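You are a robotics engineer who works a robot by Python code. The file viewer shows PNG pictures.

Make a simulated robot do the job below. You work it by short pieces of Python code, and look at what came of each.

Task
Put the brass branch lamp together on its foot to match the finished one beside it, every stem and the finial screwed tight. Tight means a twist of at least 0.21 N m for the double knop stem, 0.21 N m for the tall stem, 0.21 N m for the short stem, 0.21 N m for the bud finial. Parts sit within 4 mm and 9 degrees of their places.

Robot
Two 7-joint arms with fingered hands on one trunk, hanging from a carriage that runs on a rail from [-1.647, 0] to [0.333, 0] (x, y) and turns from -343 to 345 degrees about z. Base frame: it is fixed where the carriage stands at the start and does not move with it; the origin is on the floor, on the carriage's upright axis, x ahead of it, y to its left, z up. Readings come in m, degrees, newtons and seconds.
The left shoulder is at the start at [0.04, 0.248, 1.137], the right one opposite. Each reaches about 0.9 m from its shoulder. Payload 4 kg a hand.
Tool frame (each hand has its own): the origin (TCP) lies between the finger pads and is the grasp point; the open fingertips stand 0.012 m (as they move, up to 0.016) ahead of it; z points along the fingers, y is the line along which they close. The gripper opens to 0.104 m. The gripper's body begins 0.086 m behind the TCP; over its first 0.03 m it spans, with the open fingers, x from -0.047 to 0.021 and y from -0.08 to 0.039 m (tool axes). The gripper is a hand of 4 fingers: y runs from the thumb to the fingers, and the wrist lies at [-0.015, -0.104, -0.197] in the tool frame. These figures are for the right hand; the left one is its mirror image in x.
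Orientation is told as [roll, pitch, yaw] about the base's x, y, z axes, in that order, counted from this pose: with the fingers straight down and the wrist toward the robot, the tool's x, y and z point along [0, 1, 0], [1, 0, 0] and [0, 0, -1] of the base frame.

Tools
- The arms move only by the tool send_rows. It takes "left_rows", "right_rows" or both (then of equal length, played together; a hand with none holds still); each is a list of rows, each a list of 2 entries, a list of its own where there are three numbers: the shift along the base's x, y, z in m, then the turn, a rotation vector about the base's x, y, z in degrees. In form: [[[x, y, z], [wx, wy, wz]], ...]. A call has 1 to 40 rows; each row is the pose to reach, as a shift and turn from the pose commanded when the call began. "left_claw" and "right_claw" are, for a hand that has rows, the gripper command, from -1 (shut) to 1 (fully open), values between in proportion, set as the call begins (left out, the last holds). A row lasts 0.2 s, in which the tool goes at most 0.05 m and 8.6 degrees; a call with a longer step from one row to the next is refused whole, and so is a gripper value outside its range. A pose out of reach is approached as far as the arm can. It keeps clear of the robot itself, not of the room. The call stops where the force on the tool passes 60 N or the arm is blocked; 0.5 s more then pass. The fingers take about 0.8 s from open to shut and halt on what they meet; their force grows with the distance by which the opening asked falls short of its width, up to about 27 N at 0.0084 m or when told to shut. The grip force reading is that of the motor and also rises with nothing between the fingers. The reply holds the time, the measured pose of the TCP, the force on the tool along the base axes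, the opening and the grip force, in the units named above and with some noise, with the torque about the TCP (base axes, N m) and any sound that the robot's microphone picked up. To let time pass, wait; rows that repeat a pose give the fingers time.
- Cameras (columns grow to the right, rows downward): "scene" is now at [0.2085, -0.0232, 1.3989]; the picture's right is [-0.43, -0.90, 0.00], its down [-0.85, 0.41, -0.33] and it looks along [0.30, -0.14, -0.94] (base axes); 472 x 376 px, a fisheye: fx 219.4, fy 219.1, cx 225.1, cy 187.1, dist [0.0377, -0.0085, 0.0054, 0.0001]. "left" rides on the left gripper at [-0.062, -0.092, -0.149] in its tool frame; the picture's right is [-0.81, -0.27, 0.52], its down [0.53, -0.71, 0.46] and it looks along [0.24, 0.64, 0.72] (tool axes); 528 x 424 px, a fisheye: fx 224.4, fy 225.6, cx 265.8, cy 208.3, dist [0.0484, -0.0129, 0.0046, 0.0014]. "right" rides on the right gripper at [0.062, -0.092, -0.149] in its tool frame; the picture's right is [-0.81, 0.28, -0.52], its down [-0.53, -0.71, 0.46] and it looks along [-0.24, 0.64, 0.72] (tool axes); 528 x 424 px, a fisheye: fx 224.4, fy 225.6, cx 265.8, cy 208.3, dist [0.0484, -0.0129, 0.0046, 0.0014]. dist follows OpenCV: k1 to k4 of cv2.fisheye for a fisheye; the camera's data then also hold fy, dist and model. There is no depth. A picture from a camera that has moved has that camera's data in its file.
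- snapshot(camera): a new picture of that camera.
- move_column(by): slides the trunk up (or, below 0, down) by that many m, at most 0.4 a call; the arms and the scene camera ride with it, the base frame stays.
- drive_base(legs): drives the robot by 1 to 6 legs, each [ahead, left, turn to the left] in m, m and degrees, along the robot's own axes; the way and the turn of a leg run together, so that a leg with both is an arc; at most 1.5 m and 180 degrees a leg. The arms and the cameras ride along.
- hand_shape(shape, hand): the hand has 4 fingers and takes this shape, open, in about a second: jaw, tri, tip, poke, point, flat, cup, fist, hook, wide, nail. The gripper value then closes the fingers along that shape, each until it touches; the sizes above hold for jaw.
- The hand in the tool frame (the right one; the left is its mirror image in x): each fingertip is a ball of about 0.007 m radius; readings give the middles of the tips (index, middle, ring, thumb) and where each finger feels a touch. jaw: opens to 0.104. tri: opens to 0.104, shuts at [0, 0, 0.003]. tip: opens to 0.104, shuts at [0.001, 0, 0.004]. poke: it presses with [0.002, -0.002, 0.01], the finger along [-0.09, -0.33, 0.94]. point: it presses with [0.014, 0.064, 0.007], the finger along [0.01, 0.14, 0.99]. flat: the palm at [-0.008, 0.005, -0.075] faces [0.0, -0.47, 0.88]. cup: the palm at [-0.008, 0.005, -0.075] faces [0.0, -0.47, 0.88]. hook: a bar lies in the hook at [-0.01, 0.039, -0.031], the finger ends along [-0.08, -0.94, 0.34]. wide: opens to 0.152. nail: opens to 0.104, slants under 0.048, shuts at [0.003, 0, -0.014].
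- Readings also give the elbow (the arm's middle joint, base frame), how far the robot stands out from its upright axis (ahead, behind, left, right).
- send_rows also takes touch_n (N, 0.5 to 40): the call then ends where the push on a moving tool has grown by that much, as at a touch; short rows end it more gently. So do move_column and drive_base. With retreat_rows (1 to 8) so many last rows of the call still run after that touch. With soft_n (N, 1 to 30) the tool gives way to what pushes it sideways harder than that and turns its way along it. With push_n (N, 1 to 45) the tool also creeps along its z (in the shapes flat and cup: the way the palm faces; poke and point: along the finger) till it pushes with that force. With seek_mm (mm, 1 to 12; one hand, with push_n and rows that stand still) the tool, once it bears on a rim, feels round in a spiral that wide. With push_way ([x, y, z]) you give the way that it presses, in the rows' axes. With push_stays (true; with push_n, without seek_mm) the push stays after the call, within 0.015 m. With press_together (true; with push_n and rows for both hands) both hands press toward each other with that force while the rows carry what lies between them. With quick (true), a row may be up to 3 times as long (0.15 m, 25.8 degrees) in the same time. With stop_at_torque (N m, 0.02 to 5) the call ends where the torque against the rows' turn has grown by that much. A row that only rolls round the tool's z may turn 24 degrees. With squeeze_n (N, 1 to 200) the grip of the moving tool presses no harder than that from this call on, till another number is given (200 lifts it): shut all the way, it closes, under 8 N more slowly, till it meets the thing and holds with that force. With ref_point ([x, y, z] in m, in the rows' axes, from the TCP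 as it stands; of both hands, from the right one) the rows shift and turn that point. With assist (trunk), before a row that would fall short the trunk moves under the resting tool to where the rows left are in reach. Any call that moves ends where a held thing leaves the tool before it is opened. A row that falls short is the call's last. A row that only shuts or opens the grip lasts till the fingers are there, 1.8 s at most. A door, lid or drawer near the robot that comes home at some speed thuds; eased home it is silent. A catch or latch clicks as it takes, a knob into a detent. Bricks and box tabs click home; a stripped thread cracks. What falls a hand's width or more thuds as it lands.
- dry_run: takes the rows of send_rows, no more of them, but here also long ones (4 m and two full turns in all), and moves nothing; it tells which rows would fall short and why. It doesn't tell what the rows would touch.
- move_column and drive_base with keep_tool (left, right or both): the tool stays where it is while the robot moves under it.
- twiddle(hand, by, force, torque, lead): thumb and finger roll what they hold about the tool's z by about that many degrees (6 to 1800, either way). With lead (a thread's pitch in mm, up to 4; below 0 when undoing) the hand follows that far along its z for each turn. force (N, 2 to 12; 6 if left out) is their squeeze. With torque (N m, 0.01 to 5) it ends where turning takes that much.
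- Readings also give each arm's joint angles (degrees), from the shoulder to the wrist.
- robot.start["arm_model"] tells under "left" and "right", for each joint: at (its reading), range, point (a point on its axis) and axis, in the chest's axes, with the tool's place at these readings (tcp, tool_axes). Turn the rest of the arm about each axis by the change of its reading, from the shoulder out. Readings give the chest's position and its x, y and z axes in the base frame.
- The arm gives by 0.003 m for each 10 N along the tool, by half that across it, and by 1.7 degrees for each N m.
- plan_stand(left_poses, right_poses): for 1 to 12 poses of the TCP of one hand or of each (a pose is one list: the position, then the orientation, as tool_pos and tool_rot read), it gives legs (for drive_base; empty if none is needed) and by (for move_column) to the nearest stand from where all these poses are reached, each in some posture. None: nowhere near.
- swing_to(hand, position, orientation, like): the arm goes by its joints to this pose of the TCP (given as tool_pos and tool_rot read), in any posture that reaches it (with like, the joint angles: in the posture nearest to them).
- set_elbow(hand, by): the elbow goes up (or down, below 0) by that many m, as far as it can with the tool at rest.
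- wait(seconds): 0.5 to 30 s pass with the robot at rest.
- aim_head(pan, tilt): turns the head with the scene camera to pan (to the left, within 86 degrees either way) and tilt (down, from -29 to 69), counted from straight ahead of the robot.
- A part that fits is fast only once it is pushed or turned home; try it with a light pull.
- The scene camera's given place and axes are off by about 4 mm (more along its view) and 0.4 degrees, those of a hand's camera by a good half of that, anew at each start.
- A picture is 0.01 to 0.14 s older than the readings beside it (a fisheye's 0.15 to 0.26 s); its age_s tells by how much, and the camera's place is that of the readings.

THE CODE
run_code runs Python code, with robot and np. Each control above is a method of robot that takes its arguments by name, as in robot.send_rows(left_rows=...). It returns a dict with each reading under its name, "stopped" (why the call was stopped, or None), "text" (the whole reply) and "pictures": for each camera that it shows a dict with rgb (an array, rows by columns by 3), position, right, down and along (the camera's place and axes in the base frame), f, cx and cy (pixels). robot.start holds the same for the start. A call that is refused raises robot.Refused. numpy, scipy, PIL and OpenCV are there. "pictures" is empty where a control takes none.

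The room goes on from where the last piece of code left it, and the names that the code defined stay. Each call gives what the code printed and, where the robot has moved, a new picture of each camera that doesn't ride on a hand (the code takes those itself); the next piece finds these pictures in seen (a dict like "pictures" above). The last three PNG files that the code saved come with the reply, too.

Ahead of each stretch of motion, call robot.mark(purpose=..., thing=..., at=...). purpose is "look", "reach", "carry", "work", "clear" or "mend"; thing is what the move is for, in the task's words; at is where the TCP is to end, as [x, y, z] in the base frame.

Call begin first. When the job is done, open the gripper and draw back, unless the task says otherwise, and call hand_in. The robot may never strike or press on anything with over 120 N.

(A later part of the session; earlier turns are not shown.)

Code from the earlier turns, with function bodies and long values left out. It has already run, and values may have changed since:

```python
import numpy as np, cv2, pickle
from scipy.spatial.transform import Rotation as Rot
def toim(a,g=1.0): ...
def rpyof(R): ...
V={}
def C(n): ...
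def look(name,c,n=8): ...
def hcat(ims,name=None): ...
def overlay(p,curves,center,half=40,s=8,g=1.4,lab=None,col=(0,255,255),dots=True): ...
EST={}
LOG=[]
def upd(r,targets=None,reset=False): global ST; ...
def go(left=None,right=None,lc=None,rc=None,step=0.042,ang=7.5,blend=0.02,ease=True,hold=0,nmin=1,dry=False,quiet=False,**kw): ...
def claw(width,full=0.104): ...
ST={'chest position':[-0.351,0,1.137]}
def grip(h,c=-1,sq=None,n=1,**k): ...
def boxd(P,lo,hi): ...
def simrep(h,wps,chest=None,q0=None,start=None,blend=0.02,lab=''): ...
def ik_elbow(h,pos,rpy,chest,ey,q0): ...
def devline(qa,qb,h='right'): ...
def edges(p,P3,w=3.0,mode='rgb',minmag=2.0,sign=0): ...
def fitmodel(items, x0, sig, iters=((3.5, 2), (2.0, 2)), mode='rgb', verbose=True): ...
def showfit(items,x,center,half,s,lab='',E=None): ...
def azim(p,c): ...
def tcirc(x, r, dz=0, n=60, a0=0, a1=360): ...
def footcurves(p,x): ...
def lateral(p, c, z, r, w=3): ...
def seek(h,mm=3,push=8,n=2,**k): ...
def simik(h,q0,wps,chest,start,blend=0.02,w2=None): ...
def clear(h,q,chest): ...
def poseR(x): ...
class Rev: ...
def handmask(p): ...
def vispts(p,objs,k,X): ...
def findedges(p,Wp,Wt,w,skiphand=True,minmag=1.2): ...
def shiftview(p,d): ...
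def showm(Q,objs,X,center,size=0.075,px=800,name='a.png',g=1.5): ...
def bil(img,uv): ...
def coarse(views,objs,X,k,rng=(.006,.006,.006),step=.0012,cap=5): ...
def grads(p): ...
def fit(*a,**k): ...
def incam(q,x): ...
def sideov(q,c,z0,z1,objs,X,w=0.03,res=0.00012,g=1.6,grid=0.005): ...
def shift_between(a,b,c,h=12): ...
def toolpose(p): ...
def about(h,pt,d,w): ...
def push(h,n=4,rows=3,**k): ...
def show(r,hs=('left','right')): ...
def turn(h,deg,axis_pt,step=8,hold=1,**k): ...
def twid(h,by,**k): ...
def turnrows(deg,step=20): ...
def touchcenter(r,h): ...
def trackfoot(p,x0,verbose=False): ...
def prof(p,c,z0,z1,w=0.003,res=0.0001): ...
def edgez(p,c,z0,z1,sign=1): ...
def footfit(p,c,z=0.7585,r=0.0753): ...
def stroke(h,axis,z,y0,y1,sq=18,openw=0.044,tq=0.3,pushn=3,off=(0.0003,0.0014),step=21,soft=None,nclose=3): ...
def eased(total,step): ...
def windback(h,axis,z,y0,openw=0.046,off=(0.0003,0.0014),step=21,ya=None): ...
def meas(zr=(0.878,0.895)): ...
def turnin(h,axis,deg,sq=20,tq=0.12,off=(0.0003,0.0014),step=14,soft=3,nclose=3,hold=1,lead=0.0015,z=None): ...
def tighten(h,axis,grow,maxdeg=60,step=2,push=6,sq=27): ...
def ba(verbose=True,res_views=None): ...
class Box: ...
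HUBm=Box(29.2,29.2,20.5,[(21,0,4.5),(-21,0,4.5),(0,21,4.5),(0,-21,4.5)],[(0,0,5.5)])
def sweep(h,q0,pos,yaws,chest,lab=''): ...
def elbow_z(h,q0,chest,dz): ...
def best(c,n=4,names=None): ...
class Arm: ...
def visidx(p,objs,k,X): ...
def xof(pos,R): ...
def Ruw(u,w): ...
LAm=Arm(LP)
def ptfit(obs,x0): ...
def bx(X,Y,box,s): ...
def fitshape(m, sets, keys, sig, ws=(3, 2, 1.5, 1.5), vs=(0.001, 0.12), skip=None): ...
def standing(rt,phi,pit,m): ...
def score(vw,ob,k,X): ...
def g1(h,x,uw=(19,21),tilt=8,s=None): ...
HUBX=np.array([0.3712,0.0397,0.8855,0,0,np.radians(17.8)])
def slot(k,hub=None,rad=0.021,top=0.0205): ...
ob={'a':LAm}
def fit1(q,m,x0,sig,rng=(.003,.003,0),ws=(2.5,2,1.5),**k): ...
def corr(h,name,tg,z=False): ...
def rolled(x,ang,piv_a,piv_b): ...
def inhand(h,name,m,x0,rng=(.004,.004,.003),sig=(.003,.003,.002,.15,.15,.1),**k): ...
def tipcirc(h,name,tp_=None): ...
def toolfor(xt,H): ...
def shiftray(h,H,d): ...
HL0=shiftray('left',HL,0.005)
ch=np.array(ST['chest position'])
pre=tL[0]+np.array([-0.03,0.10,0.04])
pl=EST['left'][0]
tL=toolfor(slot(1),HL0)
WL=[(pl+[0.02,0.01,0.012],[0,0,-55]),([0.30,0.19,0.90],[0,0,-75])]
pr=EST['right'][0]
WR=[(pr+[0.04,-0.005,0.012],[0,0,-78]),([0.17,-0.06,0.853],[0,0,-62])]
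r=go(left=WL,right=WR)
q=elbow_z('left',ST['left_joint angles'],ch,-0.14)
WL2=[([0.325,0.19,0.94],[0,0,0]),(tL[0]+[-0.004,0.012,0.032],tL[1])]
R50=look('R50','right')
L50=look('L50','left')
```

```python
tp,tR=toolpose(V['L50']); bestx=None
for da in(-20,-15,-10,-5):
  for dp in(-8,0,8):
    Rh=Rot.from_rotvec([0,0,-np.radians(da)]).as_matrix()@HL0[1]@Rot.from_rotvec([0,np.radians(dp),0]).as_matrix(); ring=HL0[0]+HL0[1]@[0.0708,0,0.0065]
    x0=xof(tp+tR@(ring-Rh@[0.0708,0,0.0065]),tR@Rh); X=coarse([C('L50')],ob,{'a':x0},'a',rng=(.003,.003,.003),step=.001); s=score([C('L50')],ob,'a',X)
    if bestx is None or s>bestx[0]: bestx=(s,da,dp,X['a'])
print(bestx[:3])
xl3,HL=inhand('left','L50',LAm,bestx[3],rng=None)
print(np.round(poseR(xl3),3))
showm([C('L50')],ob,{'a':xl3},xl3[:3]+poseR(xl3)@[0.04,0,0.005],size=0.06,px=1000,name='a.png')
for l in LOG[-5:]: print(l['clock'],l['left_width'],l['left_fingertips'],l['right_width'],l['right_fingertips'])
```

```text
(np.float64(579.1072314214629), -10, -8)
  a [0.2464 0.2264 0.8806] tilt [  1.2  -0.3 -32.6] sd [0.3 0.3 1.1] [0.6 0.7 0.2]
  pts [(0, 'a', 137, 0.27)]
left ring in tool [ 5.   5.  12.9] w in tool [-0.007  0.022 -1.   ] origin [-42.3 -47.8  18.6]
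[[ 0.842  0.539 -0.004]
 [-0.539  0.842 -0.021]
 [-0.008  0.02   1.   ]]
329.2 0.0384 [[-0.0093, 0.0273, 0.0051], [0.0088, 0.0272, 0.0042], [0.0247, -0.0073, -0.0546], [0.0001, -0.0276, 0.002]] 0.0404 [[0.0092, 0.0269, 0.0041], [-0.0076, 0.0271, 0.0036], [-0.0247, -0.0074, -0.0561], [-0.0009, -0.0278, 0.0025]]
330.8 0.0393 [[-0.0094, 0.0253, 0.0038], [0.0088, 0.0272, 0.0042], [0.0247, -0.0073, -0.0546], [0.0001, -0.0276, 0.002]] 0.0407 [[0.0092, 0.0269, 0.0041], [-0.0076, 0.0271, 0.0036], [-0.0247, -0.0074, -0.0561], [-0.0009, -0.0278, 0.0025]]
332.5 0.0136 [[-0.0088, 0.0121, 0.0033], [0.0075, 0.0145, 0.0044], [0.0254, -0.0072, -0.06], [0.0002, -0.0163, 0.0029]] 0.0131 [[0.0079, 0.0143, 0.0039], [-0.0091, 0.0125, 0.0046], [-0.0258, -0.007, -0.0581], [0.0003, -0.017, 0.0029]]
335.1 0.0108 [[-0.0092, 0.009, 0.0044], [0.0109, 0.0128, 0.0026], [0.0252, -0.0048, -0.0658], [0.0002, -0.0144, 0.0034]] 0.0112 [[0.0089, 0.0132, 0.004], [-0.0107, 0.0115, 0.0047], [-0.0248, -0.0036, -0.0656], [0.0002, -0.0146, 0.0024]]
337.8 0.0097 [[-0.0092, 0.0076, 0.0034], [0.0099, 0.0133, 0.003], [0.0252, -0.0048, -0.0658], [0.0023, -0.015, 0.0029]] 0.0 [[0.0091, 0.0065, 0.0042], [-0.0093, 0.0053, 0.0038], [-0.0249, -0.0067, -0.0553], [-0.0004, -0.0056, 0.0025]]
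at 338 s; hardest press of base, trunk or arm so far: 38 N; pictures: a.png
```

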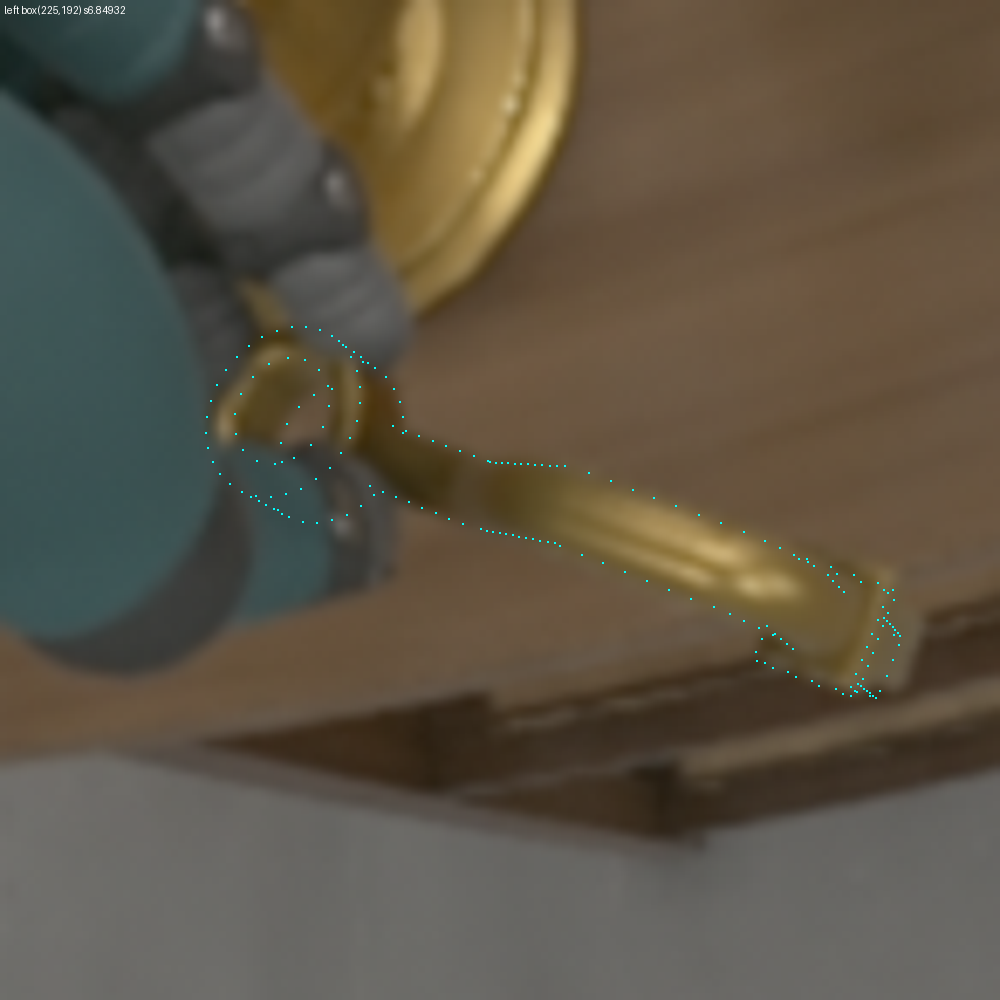

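```python
robot.mark(purpose='mend',thing='long arm in the left hand',at=[0.265,0.11,0.84])
r=go(left=[([0.265,0.11,0.84],[0,0,-75])],squeeze_n=8,hold=1)
print(r['left_fingertips'])
L51=look('L51','left')
if not r['stopped']:
    q=elbow_z('left',ST['left_joint angles'],ch,-0.13); print(np.round(q))
hcat([overlay(C(n),[],toolpose(V[n])[0]+toolpose(V[n])[1]@[-0.025,-0.02,0.005],75,5.5,g=1.8) for n in('L50','L51')],'b.png')
```

```text
t 338.5 stopped: stopped in row 1 (right hand): the held thing left the tool; the commanded pose is now the measured one chest [-0.2085, 0.0005, 1.4155]
  left [0.3015, 0.1899, 0.8989] [0.2, -0.2, -74.8] F [0.1, -0.4, -0.3] T [-0.02, -0.01, 0.03] w 0.0107 g 15.3 tri q [74.0, 44.0, -119.1, 81.0, 133.1, -23.9, -73.9] elb [0.0735, 0.4521, 1.3315]
  > left_touch: [[-0.0046, 0.0062, 0.0036], [0.0086, 0.0081, 0.0035], -, [0.0024, -0.0097, 0.003]]
  > left joints allow a turn about the tool's z of: [130.0, -20.0]
  > stopped in row 1 (right hand): the held thing left the tool; the commanded pose is now the measured one
[[-0.0082, 0.0095, 0.0043], [0.0107, 0.0129, 0.0038], [0.0252, -0.0048, -0.0658], [0.0023, -0.015, 0.0029]]
at 338 s; hardest press of base, trunk or arm so far: 38 N; pictures: scene, b.png
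```

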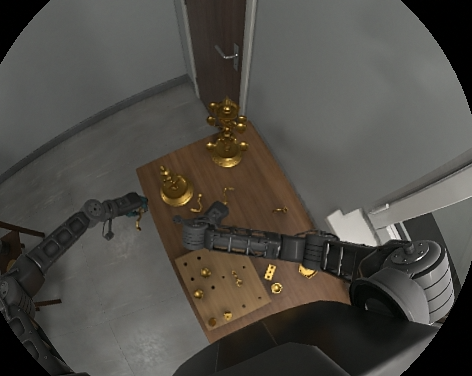

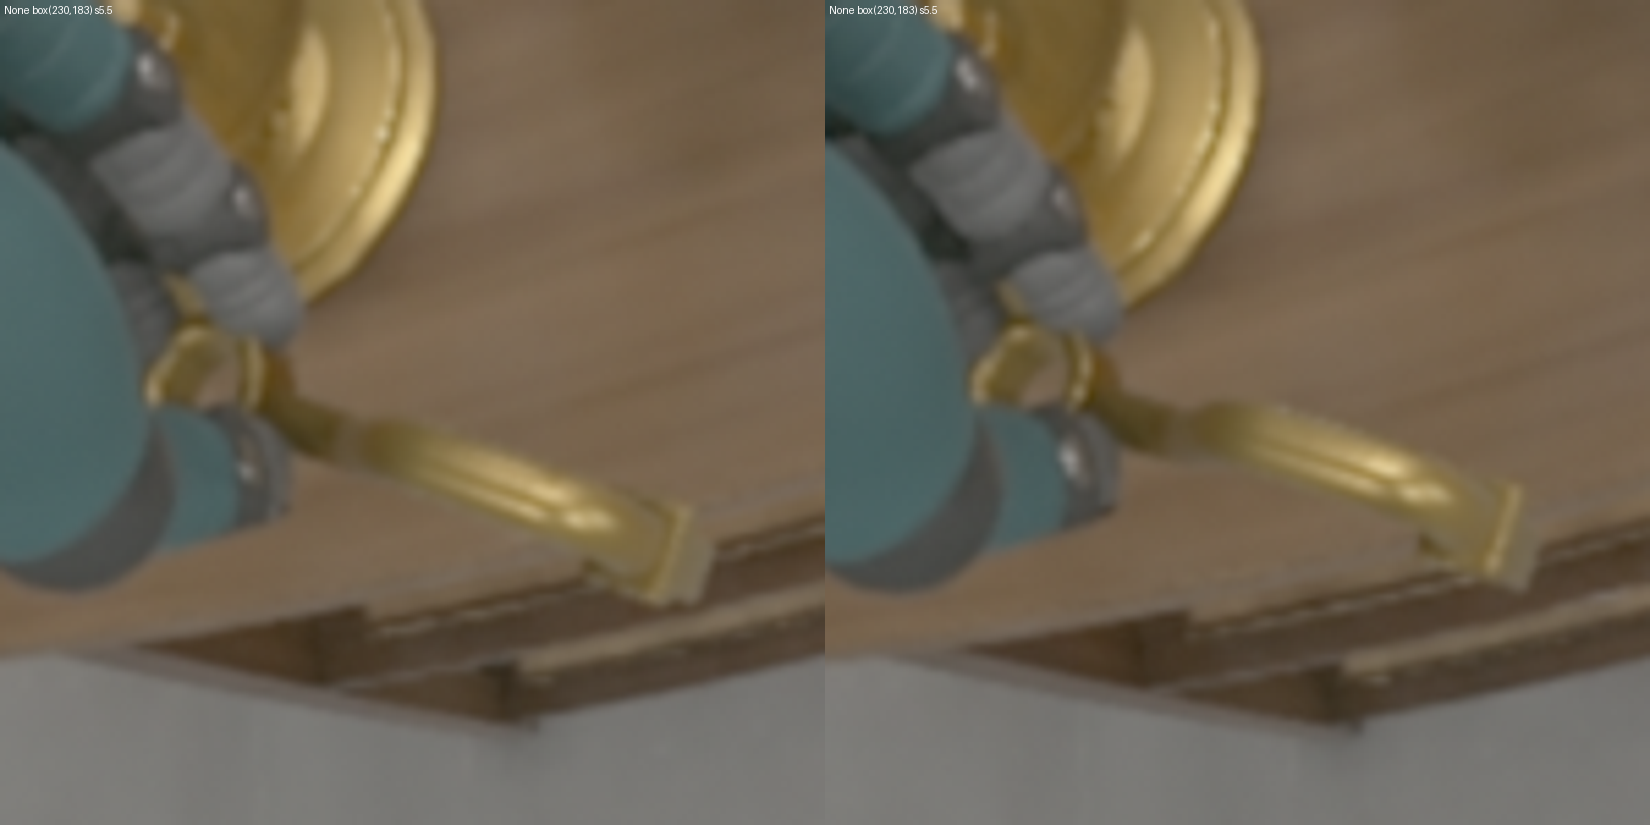

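```python
r=go(left=[([0.265,0.11,0.84],[0,0,-75])],right=[EST['right']],rc=claw(0.034),squeeze_n=8,hold=1)
print(r['left_fingertips'])
L52=look('L52','left')
hcat([overlay(C(n),[],toolpose(V[n])[0]+toolpose(V[n])[1]@[-0.025,-0.02,0.005],75,5.5,g=1.8) for n in('L51','L52')],'b.png')
```

```text
t 339.9 stopped: None chest [-0.2078, 0.0004, 1.416]
  left [0.2642, 0.11, 0.8404] [0.2, -0.2, -74.8] F [-0.9, -0.2, -1.0] T [0.02, -0.03, 0.01] w 0.0104 g 7.9 tri q [69.0, 32.5, -124.0, 78.3, 131.0, -12.3, -67.4] elb [0.097, 0.3975, 1.2988]
  right [0.1716, -0.062, 0.8547] [0.3, 0.1, -62.3] F [0.3, 0.1, 0.4] T [0.0, 0.0, 0.01] w 0.0331 g 0.0 tri q [9.8, 6.2, -56.5, 86.9, -21.9, -103.5, 114.0] elb [-0.0962, -0.2602, 1.0977]
  > left_touch: [[-0.0047, 0.0065, 0.004], [0.0063, 0.0088, 0.0036], -, [0.0013, -0.0113, 0.0027]]
  > left joints allow a turn about the tool's z of: [130.0, -30.0]
  > right joints allow a turn about the tool's z of: [40.0, -140.0]
[[-0.0082, 0.0095, 0.0043], [0.009, 0.0131, 0.004], [0.0252, -0.0048, -0.0658], [0.0, -0.0158, 0.0032]]
at 340 s; hardest press of base, trunk or arm so far: 38 N; pictures: scene, b.png
```

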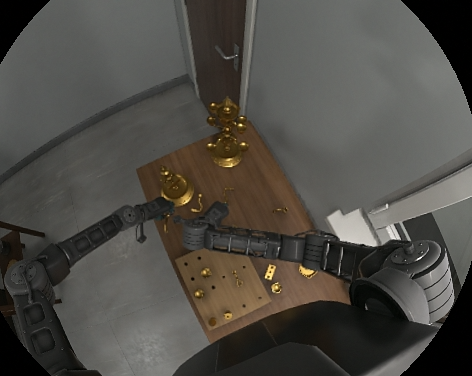

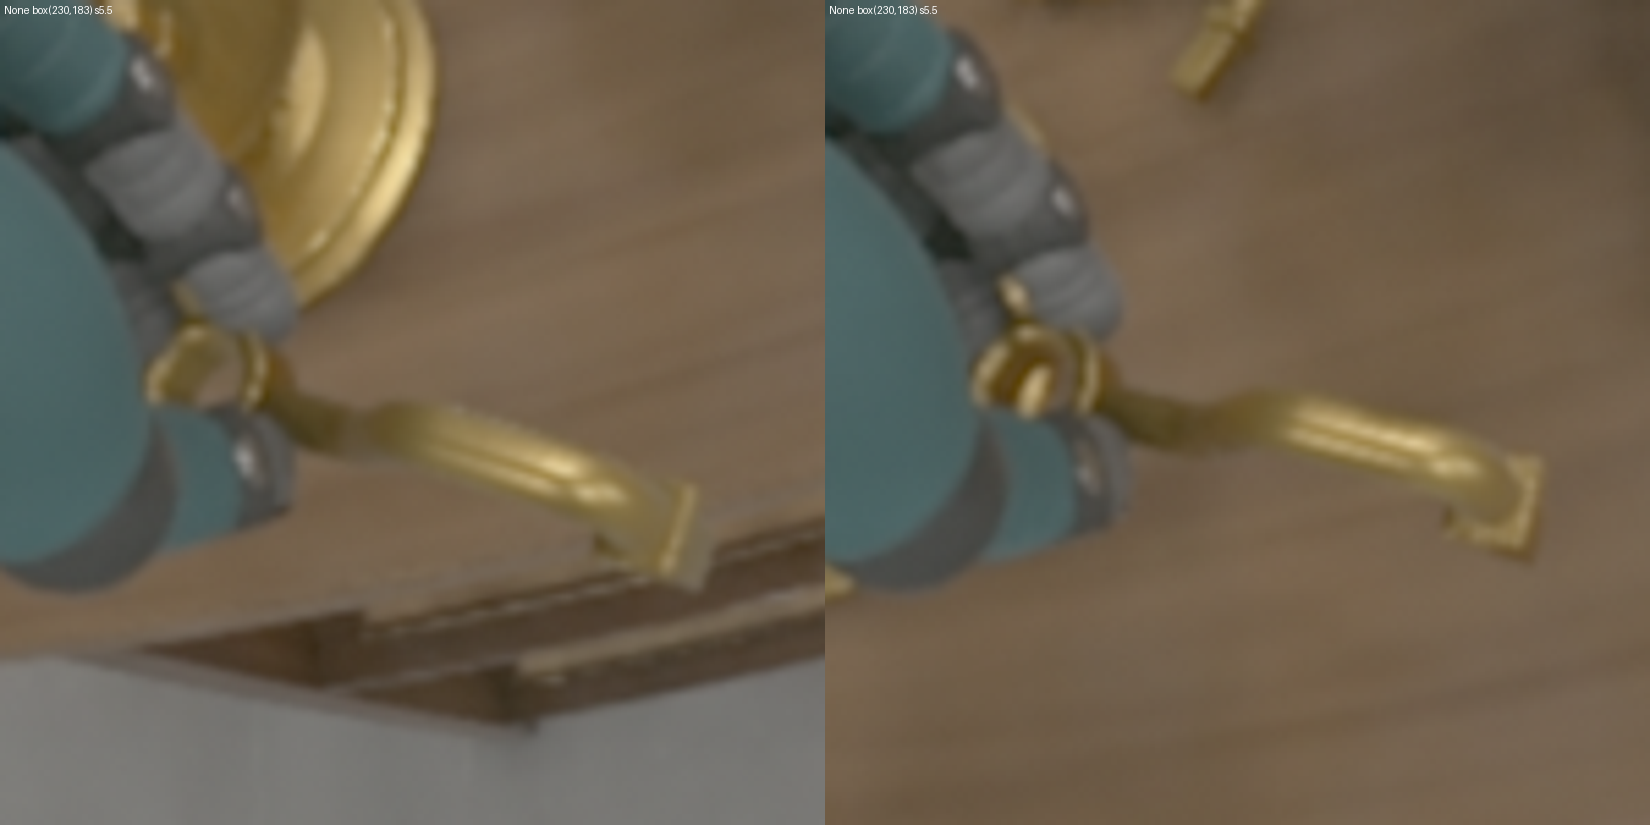

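```python
q=elbow_z('left',ST['left_joint angles'],ch,-0.13); print(np.round(q))
r=robot.set_elbow(hand='left',by=-0.13); upd(r,reset=True); show(r,('left',)); print(r['left_fingertips'])
L53=look('L53','left'); R53=look('R53','right')
hcat([overlay(C(n),[],toolpose(V[n])[0]+toolpose(V[n])[1]@[-0.025,-0.02,0.005],75,5.5,g=1.8) for n in('L52','L53')],'b.png')
toim(R53['rgb'],1.4).resize((924,742)).save('a.png')
```

```text
[ 27.  33. -57.  78.  73. -45. -53.]
t 342.2 stopped: None chest [-0.2075, 0.0003, 1.4135]
  left [0.2639, 0.1096, 0.8403] [-0.3, 0.1, -74.7] F [-0.4, -0.9, -0.2] T [0.0, -0.03, -0.03] w 0.0097 g 7.8 tri q [28.0, 33.4, -59.0, 78.6, 73.8, -44.3, -52.5] elb [-0.0155, 0.4015, 1.1716]
  > left_touch: [[-0.0054, 0.0062, 0.0041], [0.0073, 0.0087, 0.0046], -, [0.0013, -0.0115, 0.0034]]
[[-0.0082, 0.0095, 0.0043], [0.0082, 0.0132, 0.0037], [0.0252, -0.0048, -0.0658], [0.0, -0.0158, 0.0032]]
at 342 s; hardest press of base, trunk or arm so far: 38 N; pictures: scene, b.png, a.png
```

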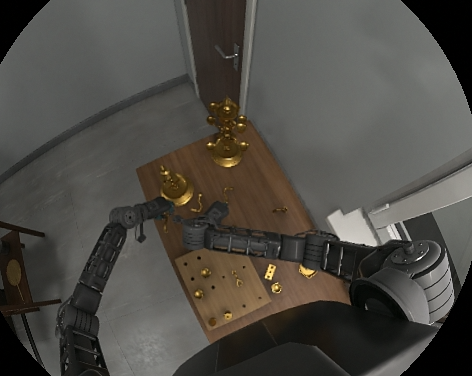

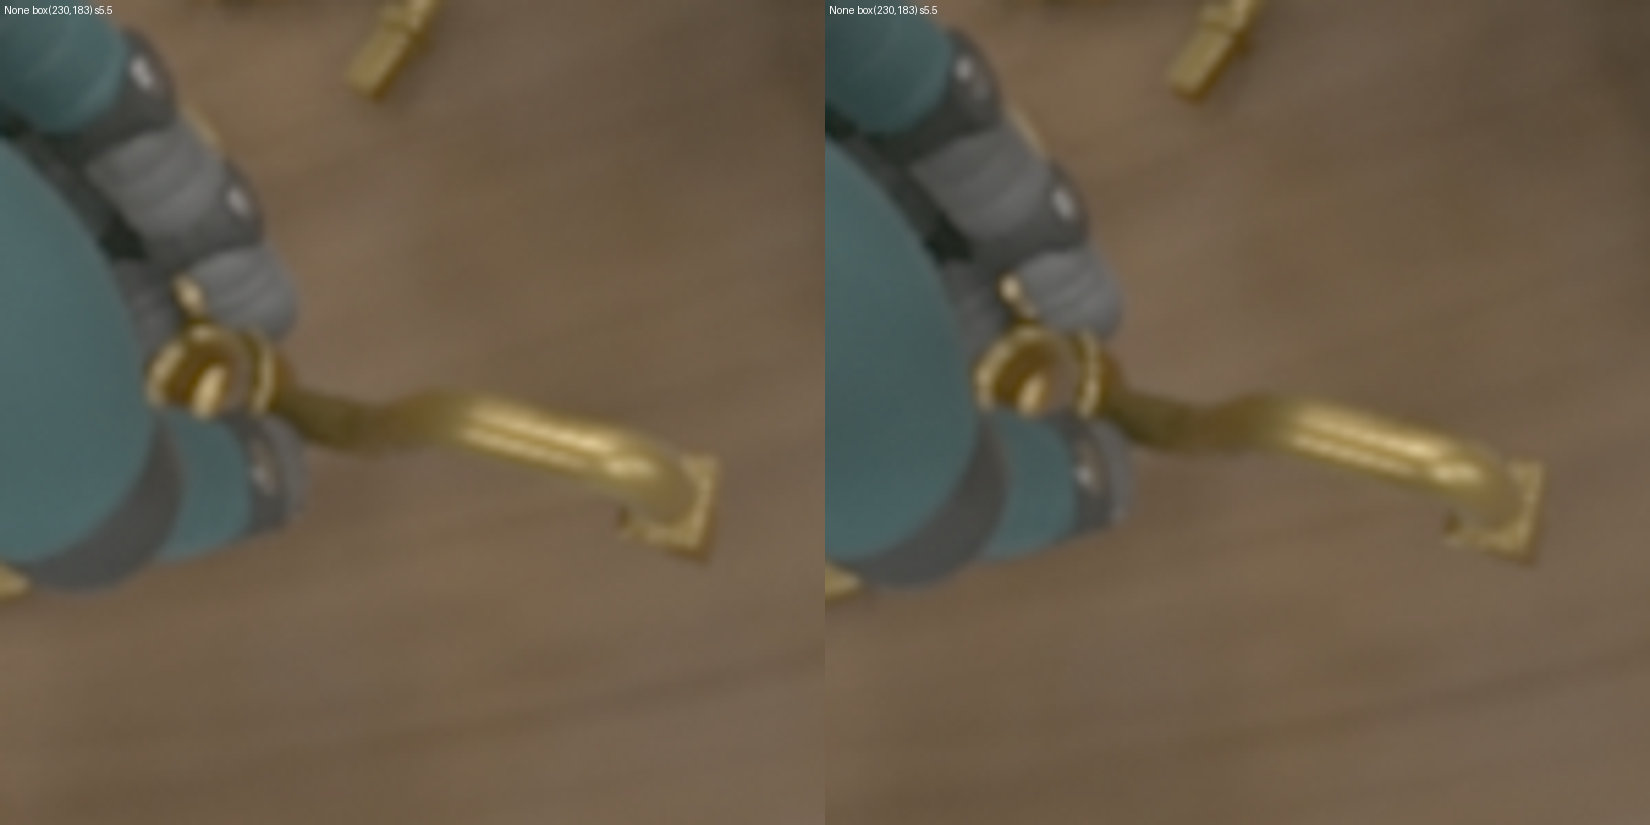

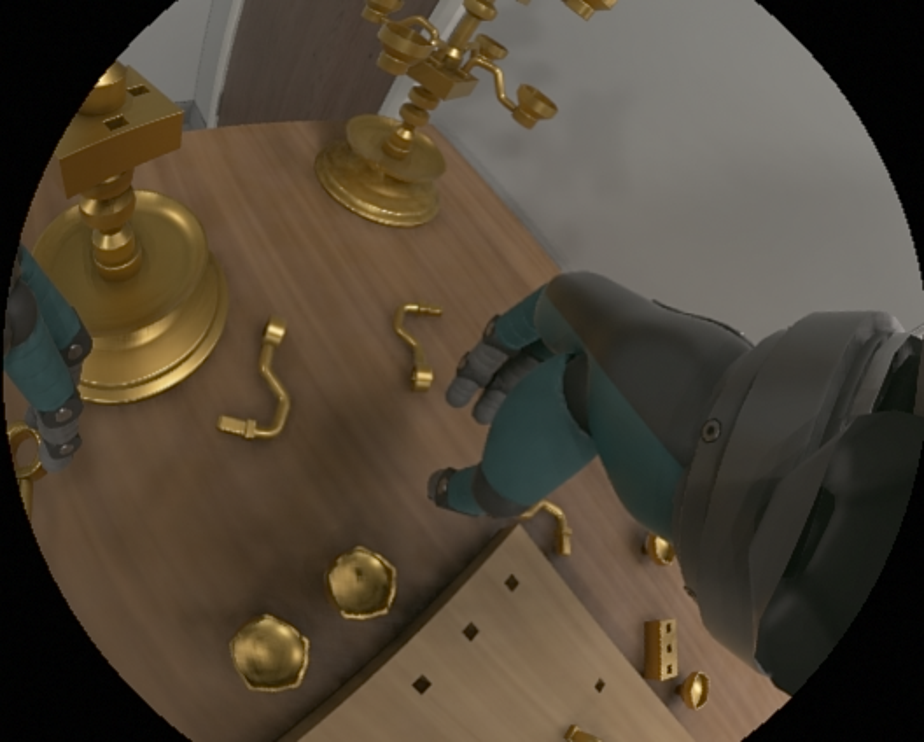

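```python
def ringpose(name,ring_t,az,pitch,roll,m):
    # az: direction of u in the tool's xy plane, pitch>0: ring end down
    tp,tR=toolpose(V[name]); u=np.array([np.cos(np.radians(az)),np.sin(np.radians(az)),0]); Rh=Ruw(u,[0,0,-1])@Rot.from_euler('YX',[pitch,roll],degrees=True).as_matrix()
    return xof(tp+tR@(np.array(ring_t)/1e3-Rh@[m.par['uc']/1e3,0,0.0065]),tR@Rh)
def search(views,name,m,ring_t,azs,pits,rolls,rng=(.002,.002,.002),others={},Xo={}):
    o=[]; ob_={'a':m,**others}
    for az in azs:
        for p_ in pits:
            for ro in rolls:
                X=coarse(views,ob_,{'a':ringpose(name,ring_t,az,p_,ro,m),**Xo},'a',rng=rng,step=.001); o.append((score(views,ob_,'a',X),az,p_,ro,X['a']))
    o.sort(key=lambda t:-t[0]); print([(round(t[0]),)+t[1:4] for t in o[:5]]); return o[0][4]
x=search([C('L53')],'L53',LAm,(2.5,0.5,7),(38,41,44,47),(0,5,10,15),(-6,0,6))
xl3,HL=inhand('left','L53',LAm,x,rng=None,sig=(.001,.001,.001,.1,.1,.1))
showm([C('L53'),C('R53')],ob,{'a':xl3},xl3[:3]+poseR(xl3)@[0.04,0,0.005],size=0.06,px=800,name='a.png')
tL=toolfor(slot(1),HL); print(tL[0],rpyof(tL[1]))
```

```text
[(767, 41, 0, 0), (708, 41, 5, 0), (684, 41, 0, 6), (670, 38, 0, 0), (649, 44, 0, 0)]
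  a [0.203  0.1398 0.8258] tilt [  0.2  -0.2 -25.5] sd [0.2 0.2 0.7] [0.5 0.6 0.2]
  pts [(0, 'a', 140, 0.4)]
left ring in tool [3.5 1.7 8.5] w in tool [-0.008  0.    -1.   ] origin [-50.1 -44.5  15.4]
[0.3452 0.1239 0.9211] [-0.4315 -0.0155 58.5161]
at 342 s; hardest press of base, trunk or arm so far: 38 N; pictures: a.png
```

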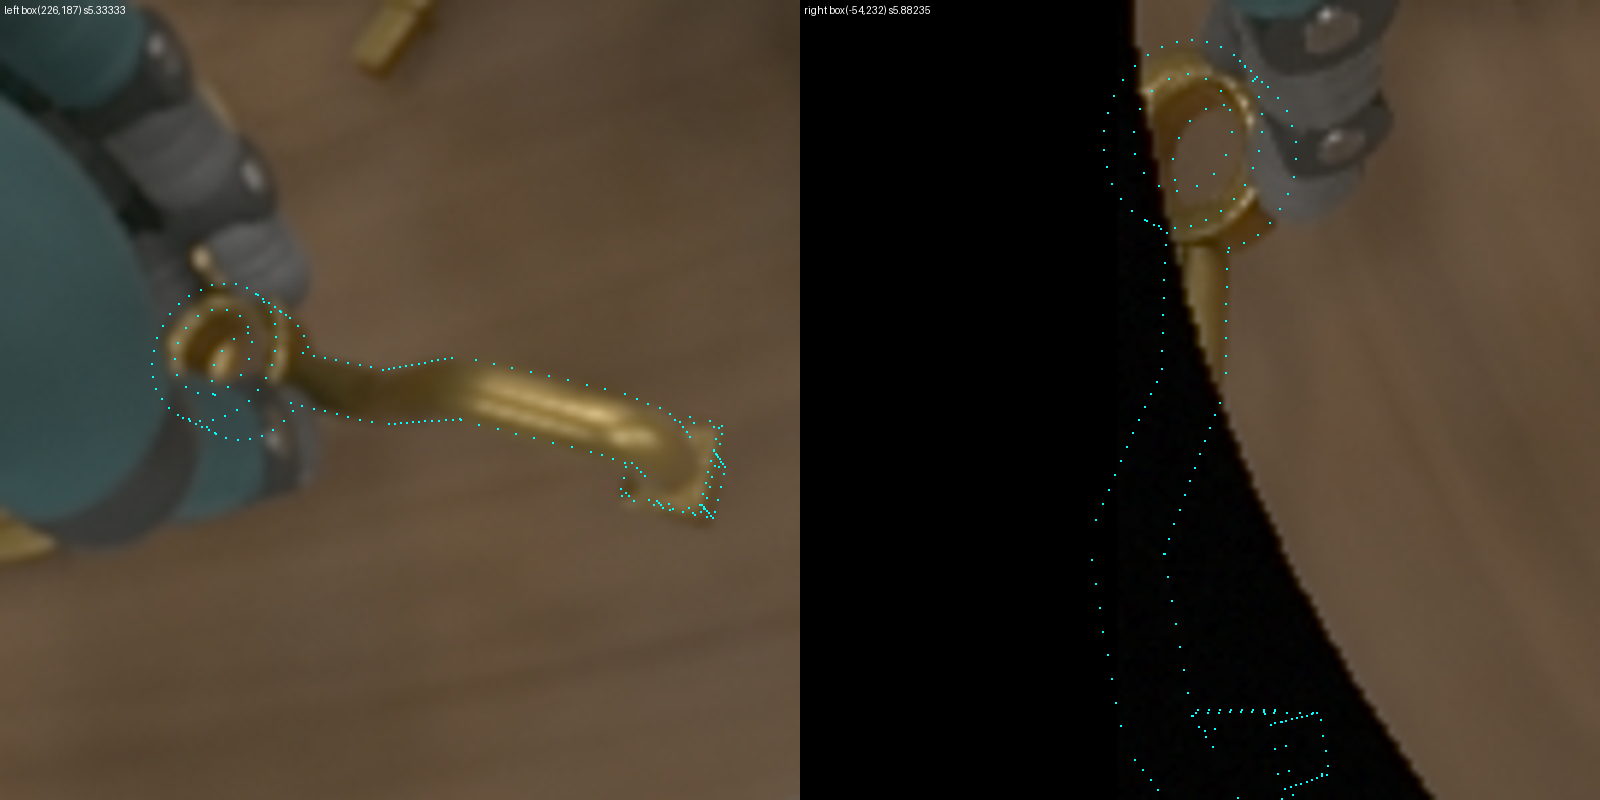

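```python
robot.mark(purpose='carry',thing='long arm',at=[float(v) for v in tL[0]])
WL=[([0.275,0.125,0.91],[0,0,-55]),([0.305,0.138,0.955],[0,0,0]),(tL[0]+[-0.002,0.006,0.031],tL[1])]
WR=[([0.272,-0.072,0.853],[0,0,-15])]
simrep('left',WL); simrep('right',WR)
r=go(left=WL,right=WR,hold=2)
print(r['left_fingertips'])
L54=look('L54','left'); R54=look('R54','right')
def held(name,H):
    tp,tR=toolpose(V[name]); return xof(tp+tR@H[0],tR@H[1])
xa=held('L54',HL); ob2={'a':LAm,'hub':HUBm}
showm([L54,R54],ob2,{'a':xa,'hub':HUBX},xa[:3]+poseR(xa)@[0.02,0,-0.01],size=0.075,px=900,name='a.png')
```

```text
left clr wall/table/lamp [0.442 0.148 0.188] end elbow [-0.021  0.241  1.123] q [ 22.   2. -34.  82. -24. -99.  87.] margin j6 16
 right clr wall/table/lamp [0.037 0.16  0.171] end elbow [-0.037 -0.336  1.128] q [ 22.  21. -63.  88.  -8. -72.  80.] margin j6 11
t 346.9 stopped: None chest [-0.2068, 0.0001, 1.4159]
  left [0.342, 0.1302, 0.9517] [-0.1, -0.1, 58.3] F [0.3, -0.1, -1.0] T [0.02, 0.01, 0.02] w 0.0117 g 8.4 tri q [23.2, 3.9, -36.5, 81.9, -20.9, -99.5, 88.5] elb [-0.0151, 0.2505, 1.1254]
  right [0.2723, -0.0714, 0.8519] [-0.1, -0.1, -15.1] F [0.4, 0.7, 0.0] T [0.0, -0.01, -0.01] w 0.0331 g 0.0 tri q [21.8, 19.7, -62.5, 87.4, -8.1, -71.8, 79.3] elb [-0.0411, -0.3369, 1.1291]
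  > left_mean force: [0.1, 0.27, -0.94]
  > left_touch: [[-0.0052, 0.0073, 0.005], [0.0079, 0.0096, 0.0038], -, [0.0016, -0.0102, 0.0031]]
  > right_mean force: [-0.23, -0.27, -0.35]
  > left joints allow a turn about the tool's z of: [250.0, -100.0]
  > right joints allow a turn about the tool's z of: [80.0, -80.0]
[[-0.0084, 0.0095, 0.004], [0.0084, 0.013, 0.004], [0.0252, -0.0048, -0.0658], [0.0005, -0.0149, 0.0031]]
at 347 s; hardest press of base, trunk or arm so far: 38 N; pictures: scene, a.png
```

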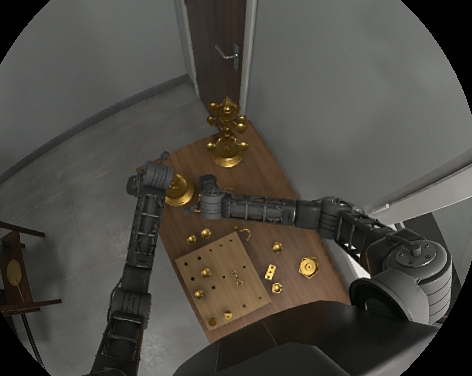

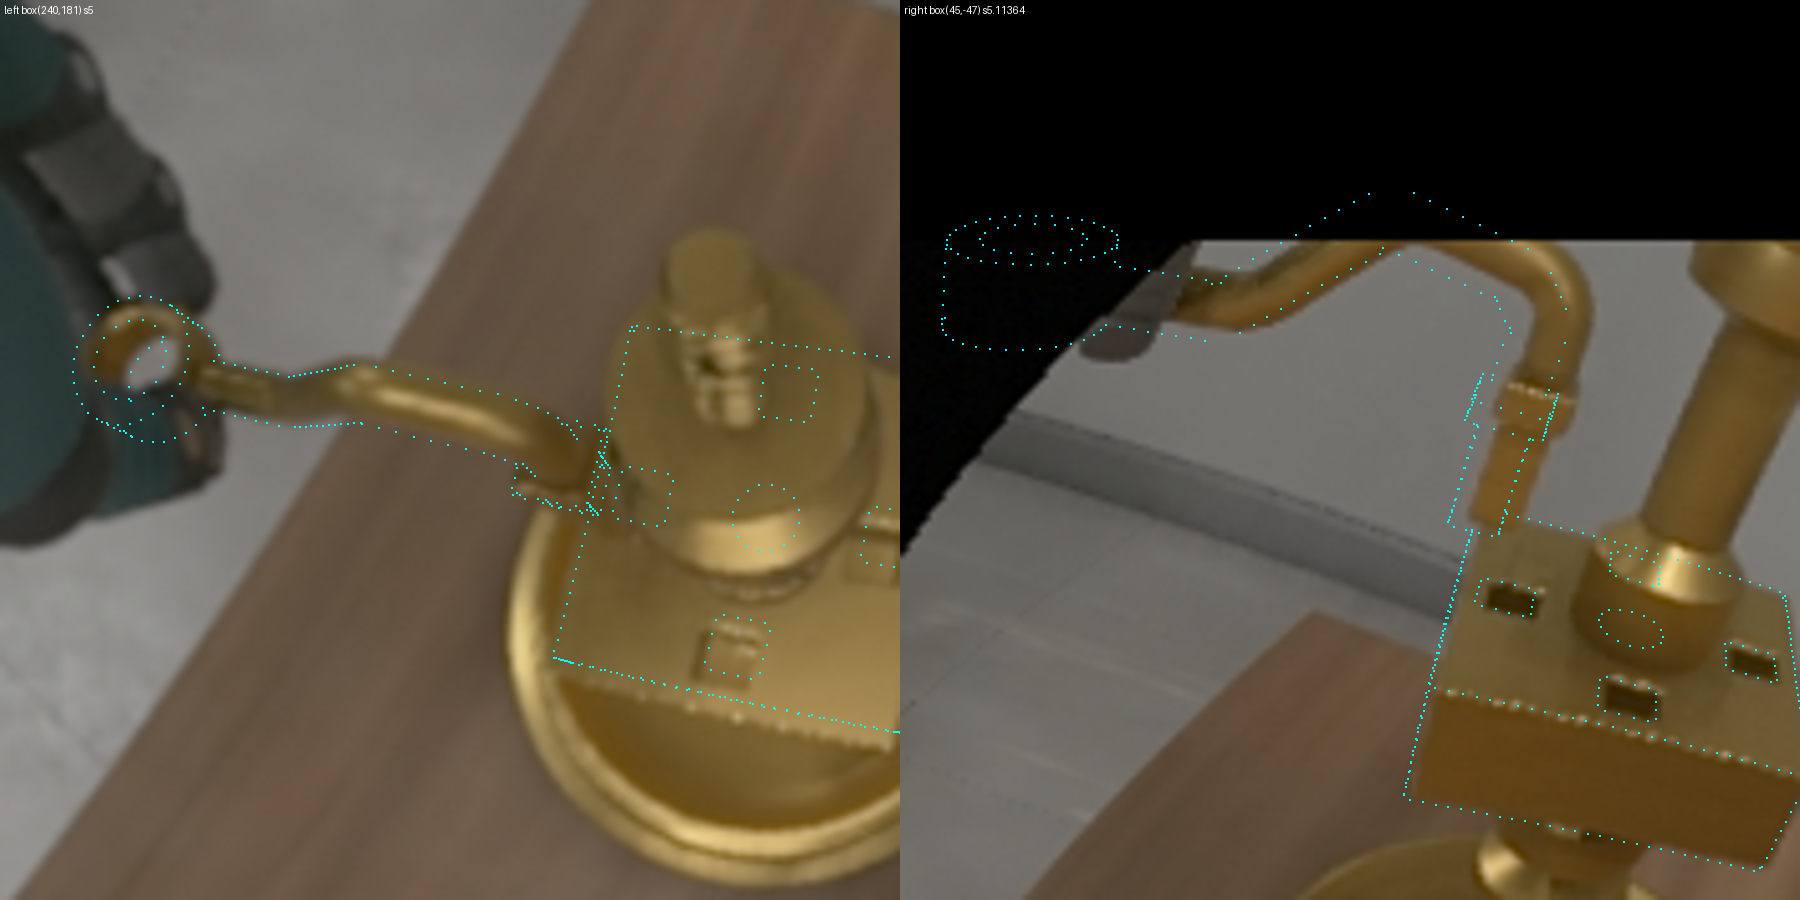

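```python
TSm=Rev([(0,11.8),(13.3,11.8),(21,7),(56,7),(59,11),(62,14.5),(68,14.8),(74,8),(79,7),(82,12),(87.5,12),(87.5,4.5),(117.5,4.5)],[(0,11.8),(13.3,11.8),(87.5,12),(117.5,4.5)])
def fitpair(views,m,xa,hub=None,hubm=None,extra=None,rng=(.005,.005,.004),sa=(.003,.003,.003,.08,.08,.08),ws=(3,2,1.5,1.2),name='a.png',size=0.06):
    hub=HUBX if hub is None else hub; hubm=HUBm if hubm is None else hubm
    ob_={'a':m,'hub':hubm}; X={'a':xa,'hub':hub}; SG={'a':list(sa),'hub':[.002,.002,.0015,.004,.004,.02]}
    for k,(mm,xx) in (extra or {'ts':(TSm,[hub[0],hub[1],hub[2]+0.0205])}).items(): ob_[k]=mm; X[k]=np.array(list(xx)+[0]*(6-len(xx))); SG[k]=[.001,.001,.001]
    # first centre each view on the hub, then search the arm
    Q=[]
    for v in views:
        Xv=coarse([v],ob_,X,'hub',rng=(.004,.004,0),step=.0008); Q.append(shiftview(v,np.r_[np.array(X['hub'][:3])-Xv['hub'][:3],0,0,0]))
    if rng: X=coarse(Q,ob_,X,'a',rng=rng,step=.001)
    X,Q=fit(Q,ob_,X,SG,ws=ws,vs=(.0015,.15),use={(j,k) for j in range(len(views)) for k in('a','hub')})
    xa=X['a']; showm(Q,{k:ob_[k] for k in ob_},X,xa[:3]+poseR(xa)@[0.015,0,-0.005],size=size,px=900,name=name)
    return X,Q
def pegerr(X,k,rad=0.021,top=0.0205):
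    s=slot(k,X['hub'],rad,top); Rs=poseR(s); Ra=poseR(X['a']); tip=X['a'][:3]+Ra@[0,0,-0.0171]
    e=Rs.T@(tip-s[:3]); w=Rot.from_matrix(Rs.T@Ra).as_rotvec(degrees=True); print('tip off (u,v,w) mm',np.round(e*1e3,1),'rot',np.round(w,1)); return tip,s,Rs,Ra
X,Q=fitpair([L54,R54],LAm,xa); pegerr(X,1);
```

```text
a [0.3644 0.066  0.9377] tilt [ -0.6   1.3 107.6] sd [0.9 0.9 0.9] [0.3 0.5 0.3]
  hub [0.3722 0.0398 0.8846] tilt [ 0.  -0.1 17.7] sd [0.9 0.9 0.9] [0.2 0.2 0.2]
  ts [0.3712 0.0397 0.906 ] tilt [0. 0. 0.] sd [1. 1. 1.] [0. 0. 0.]
  pts [(0, 'a', 123, 0.36), (0, 'hub', 164, 0.21), (1, 'a', 120, 0.3), (1, 'hub', 219, 0.26)]
tip off (u,v,w) mm [ 6.3 -0.2 15.4] rot [ 1.4  0.2 -0.1]
at 347 s; hardest press of base, trunk or arm so far: 38 N; pictures: a.png
```

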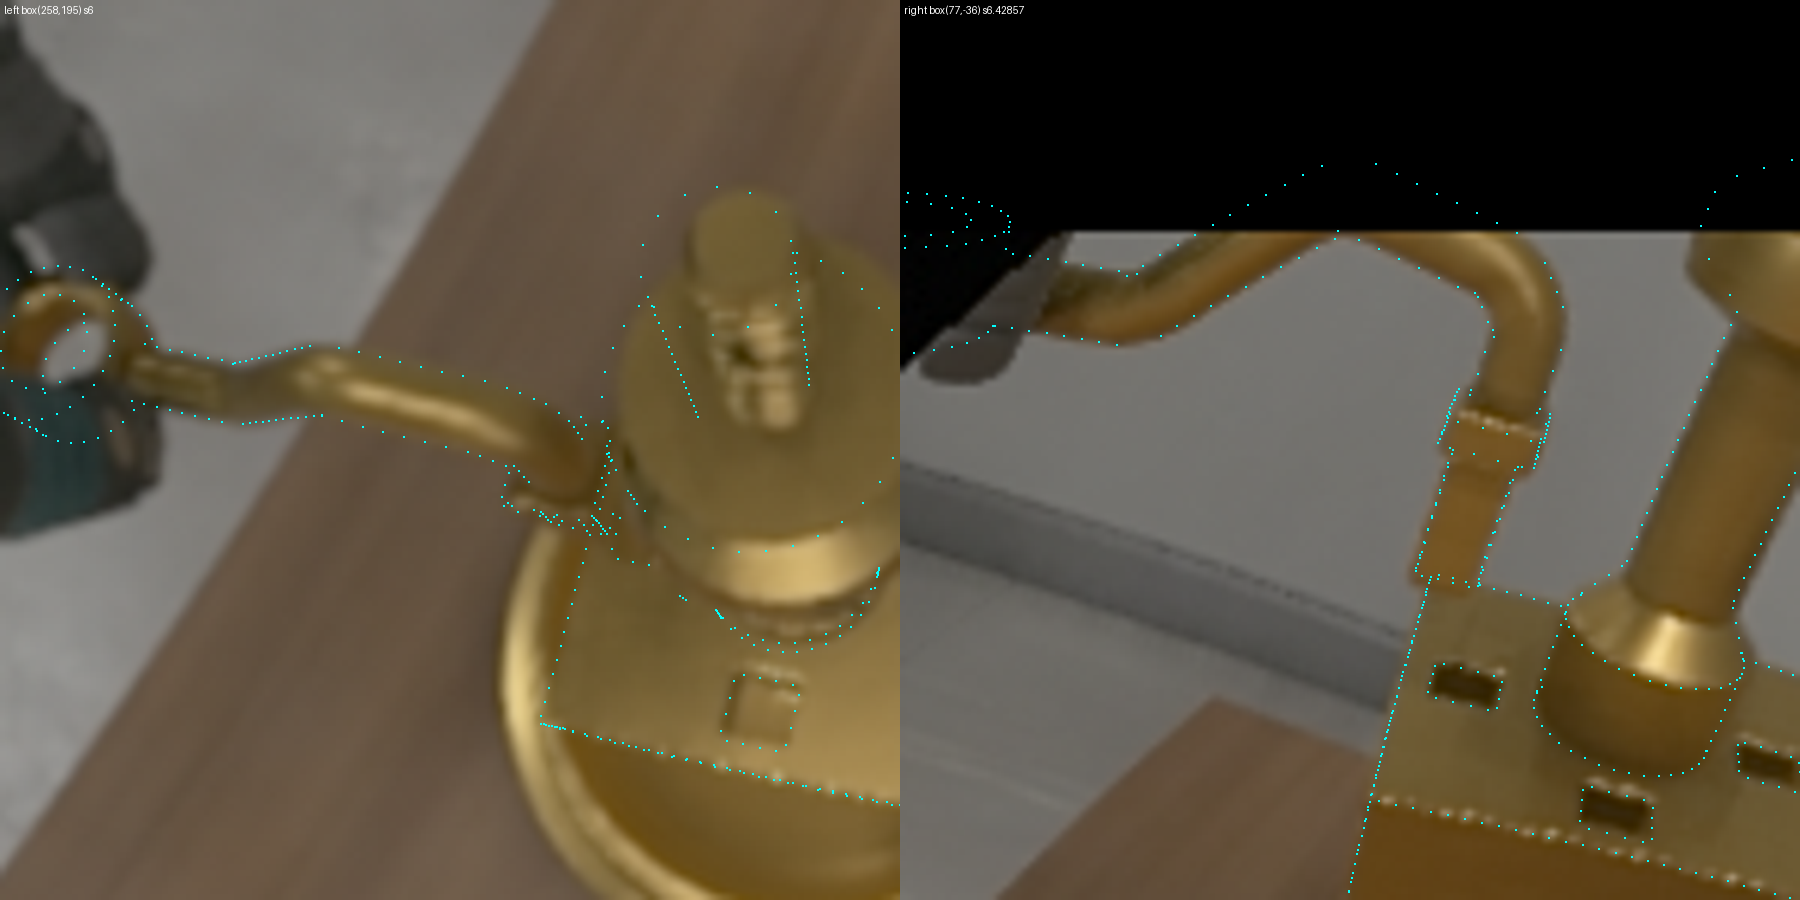

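```python
LAm.set({**LAm.par,'L':18.0})
def pegerr(X,k,rad=0.021,top=0.0205):
    s=slot(k,X['hub'],rad,top); Rs=poseR(s); Ra=poseR(X['a']); tip=X['a'][:3]+Ra@[0,0,-0.018]
    e=Rs.T@(tip-s[:3]); w=Rot.from_matrix(Rs.T@Ra).as_rotvec(degrees=True); print('tip off (u,v,w) mm',np.round(e*1e3,1),'rot',np.round(w,1)); return tip,s,Rs,Ra
def aligned(h,name,X,Q,j,k,above,gain=1.0,**kw):
    # pose that puts the peg's tip 'above' over the hole; the fit's frame is carried over by the hand's own view j
    tip,s,Rs,Ra=pegerr(X,k,**kw); tp,tR=toolpose(V[name]); tp=tp+(Q[j]['position']-C(name)['position'])
    Rw=Rot.from_rotvec(gain*Rot.from_matrix(Rs@Ra.T).as_rotvec()).as_matrix()
    new=s[:3]+[0,0,above]+Rw@(tp-tip); return (EST[h][0]+new-tp,Rw@EST[h][1]),xof(s[:3]+[0,0,above]+Rw@Ra@[0,0,0.018],Rw@Ra)
tg,xa=aligned('left','L54',X,Q,0,1,0.003); print(tg[0]-EST['left'][0])
HUBX=X['hub'].copy()
r=go(left=[tg],step=0.006,hold=2,touch_n=2)
L55=look('L55','left'); R55=look('R55','right')
X,Q=fitpair([L55,R55],LAm,xa,rng=(.003,.003,.002)); pegerr(X,1);
```

```text
tip off (u,v,w) mm [ 6.3 -0.2 14.5] rot [ 1.4  0.2 -0.1]
[ 0.001  -0.0065 -0.0113]
t 348.2 stopped: None chest [-0.2069, 0.0003, 1.4159]
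  left [0.3436, 0.1243, 0.9416] [-0.9, -1.0, 58.2] F [0.1, -0.1, -0.4] T [0.04, 0.01, 0.0] w 0.0121 g 7.8 tri q [22.8, 3.2, -37.4, 80.1, -22.2, -97.5, 90.5] elb [-0.0197, 0.2448, 1.1245]
  > left_mean force: [0.14, 0.14, -0.6]
  > left_touch: [[-0.0062, 0.0065, 0.0032], [0.0083, 0.0097, 0.0027], -, [0.0017, -0.0099, 0.003]]
  > left joints allow a turn about the tool's z of: [230.0, -90.0]
  a [0.3657 0.0584 0.9245] tilt [  0.7   0.7 107.4] sd [0.9 0.9 0.9] [0.3 0.5 0.3]
  hub [0.3727 0.0395 0.8847] tilt [ 0.  -0.3 17.8] sd [0.9 0.9 0.9] [0.2 0.2 0.2]
  ts [0.3722 0.0398 0.9051] tilt [0. 0. 0.] sd [1. 1. 1.] [0. 0. 0.]
  pts [(0, 'a', 112, 0.39), (0, 'hub', 166, 0.32), (1, 'a', 143, 0.21), (1, 'hub', 215, 0.22)]
tip off (u,v,w) mm [-0.6  1.   1.4] rot [ 0.4 -0.9 -0.3]
at 348 s; hardest press of base, trunk or arm so far: 38 N; pictures: scene, a.png
```

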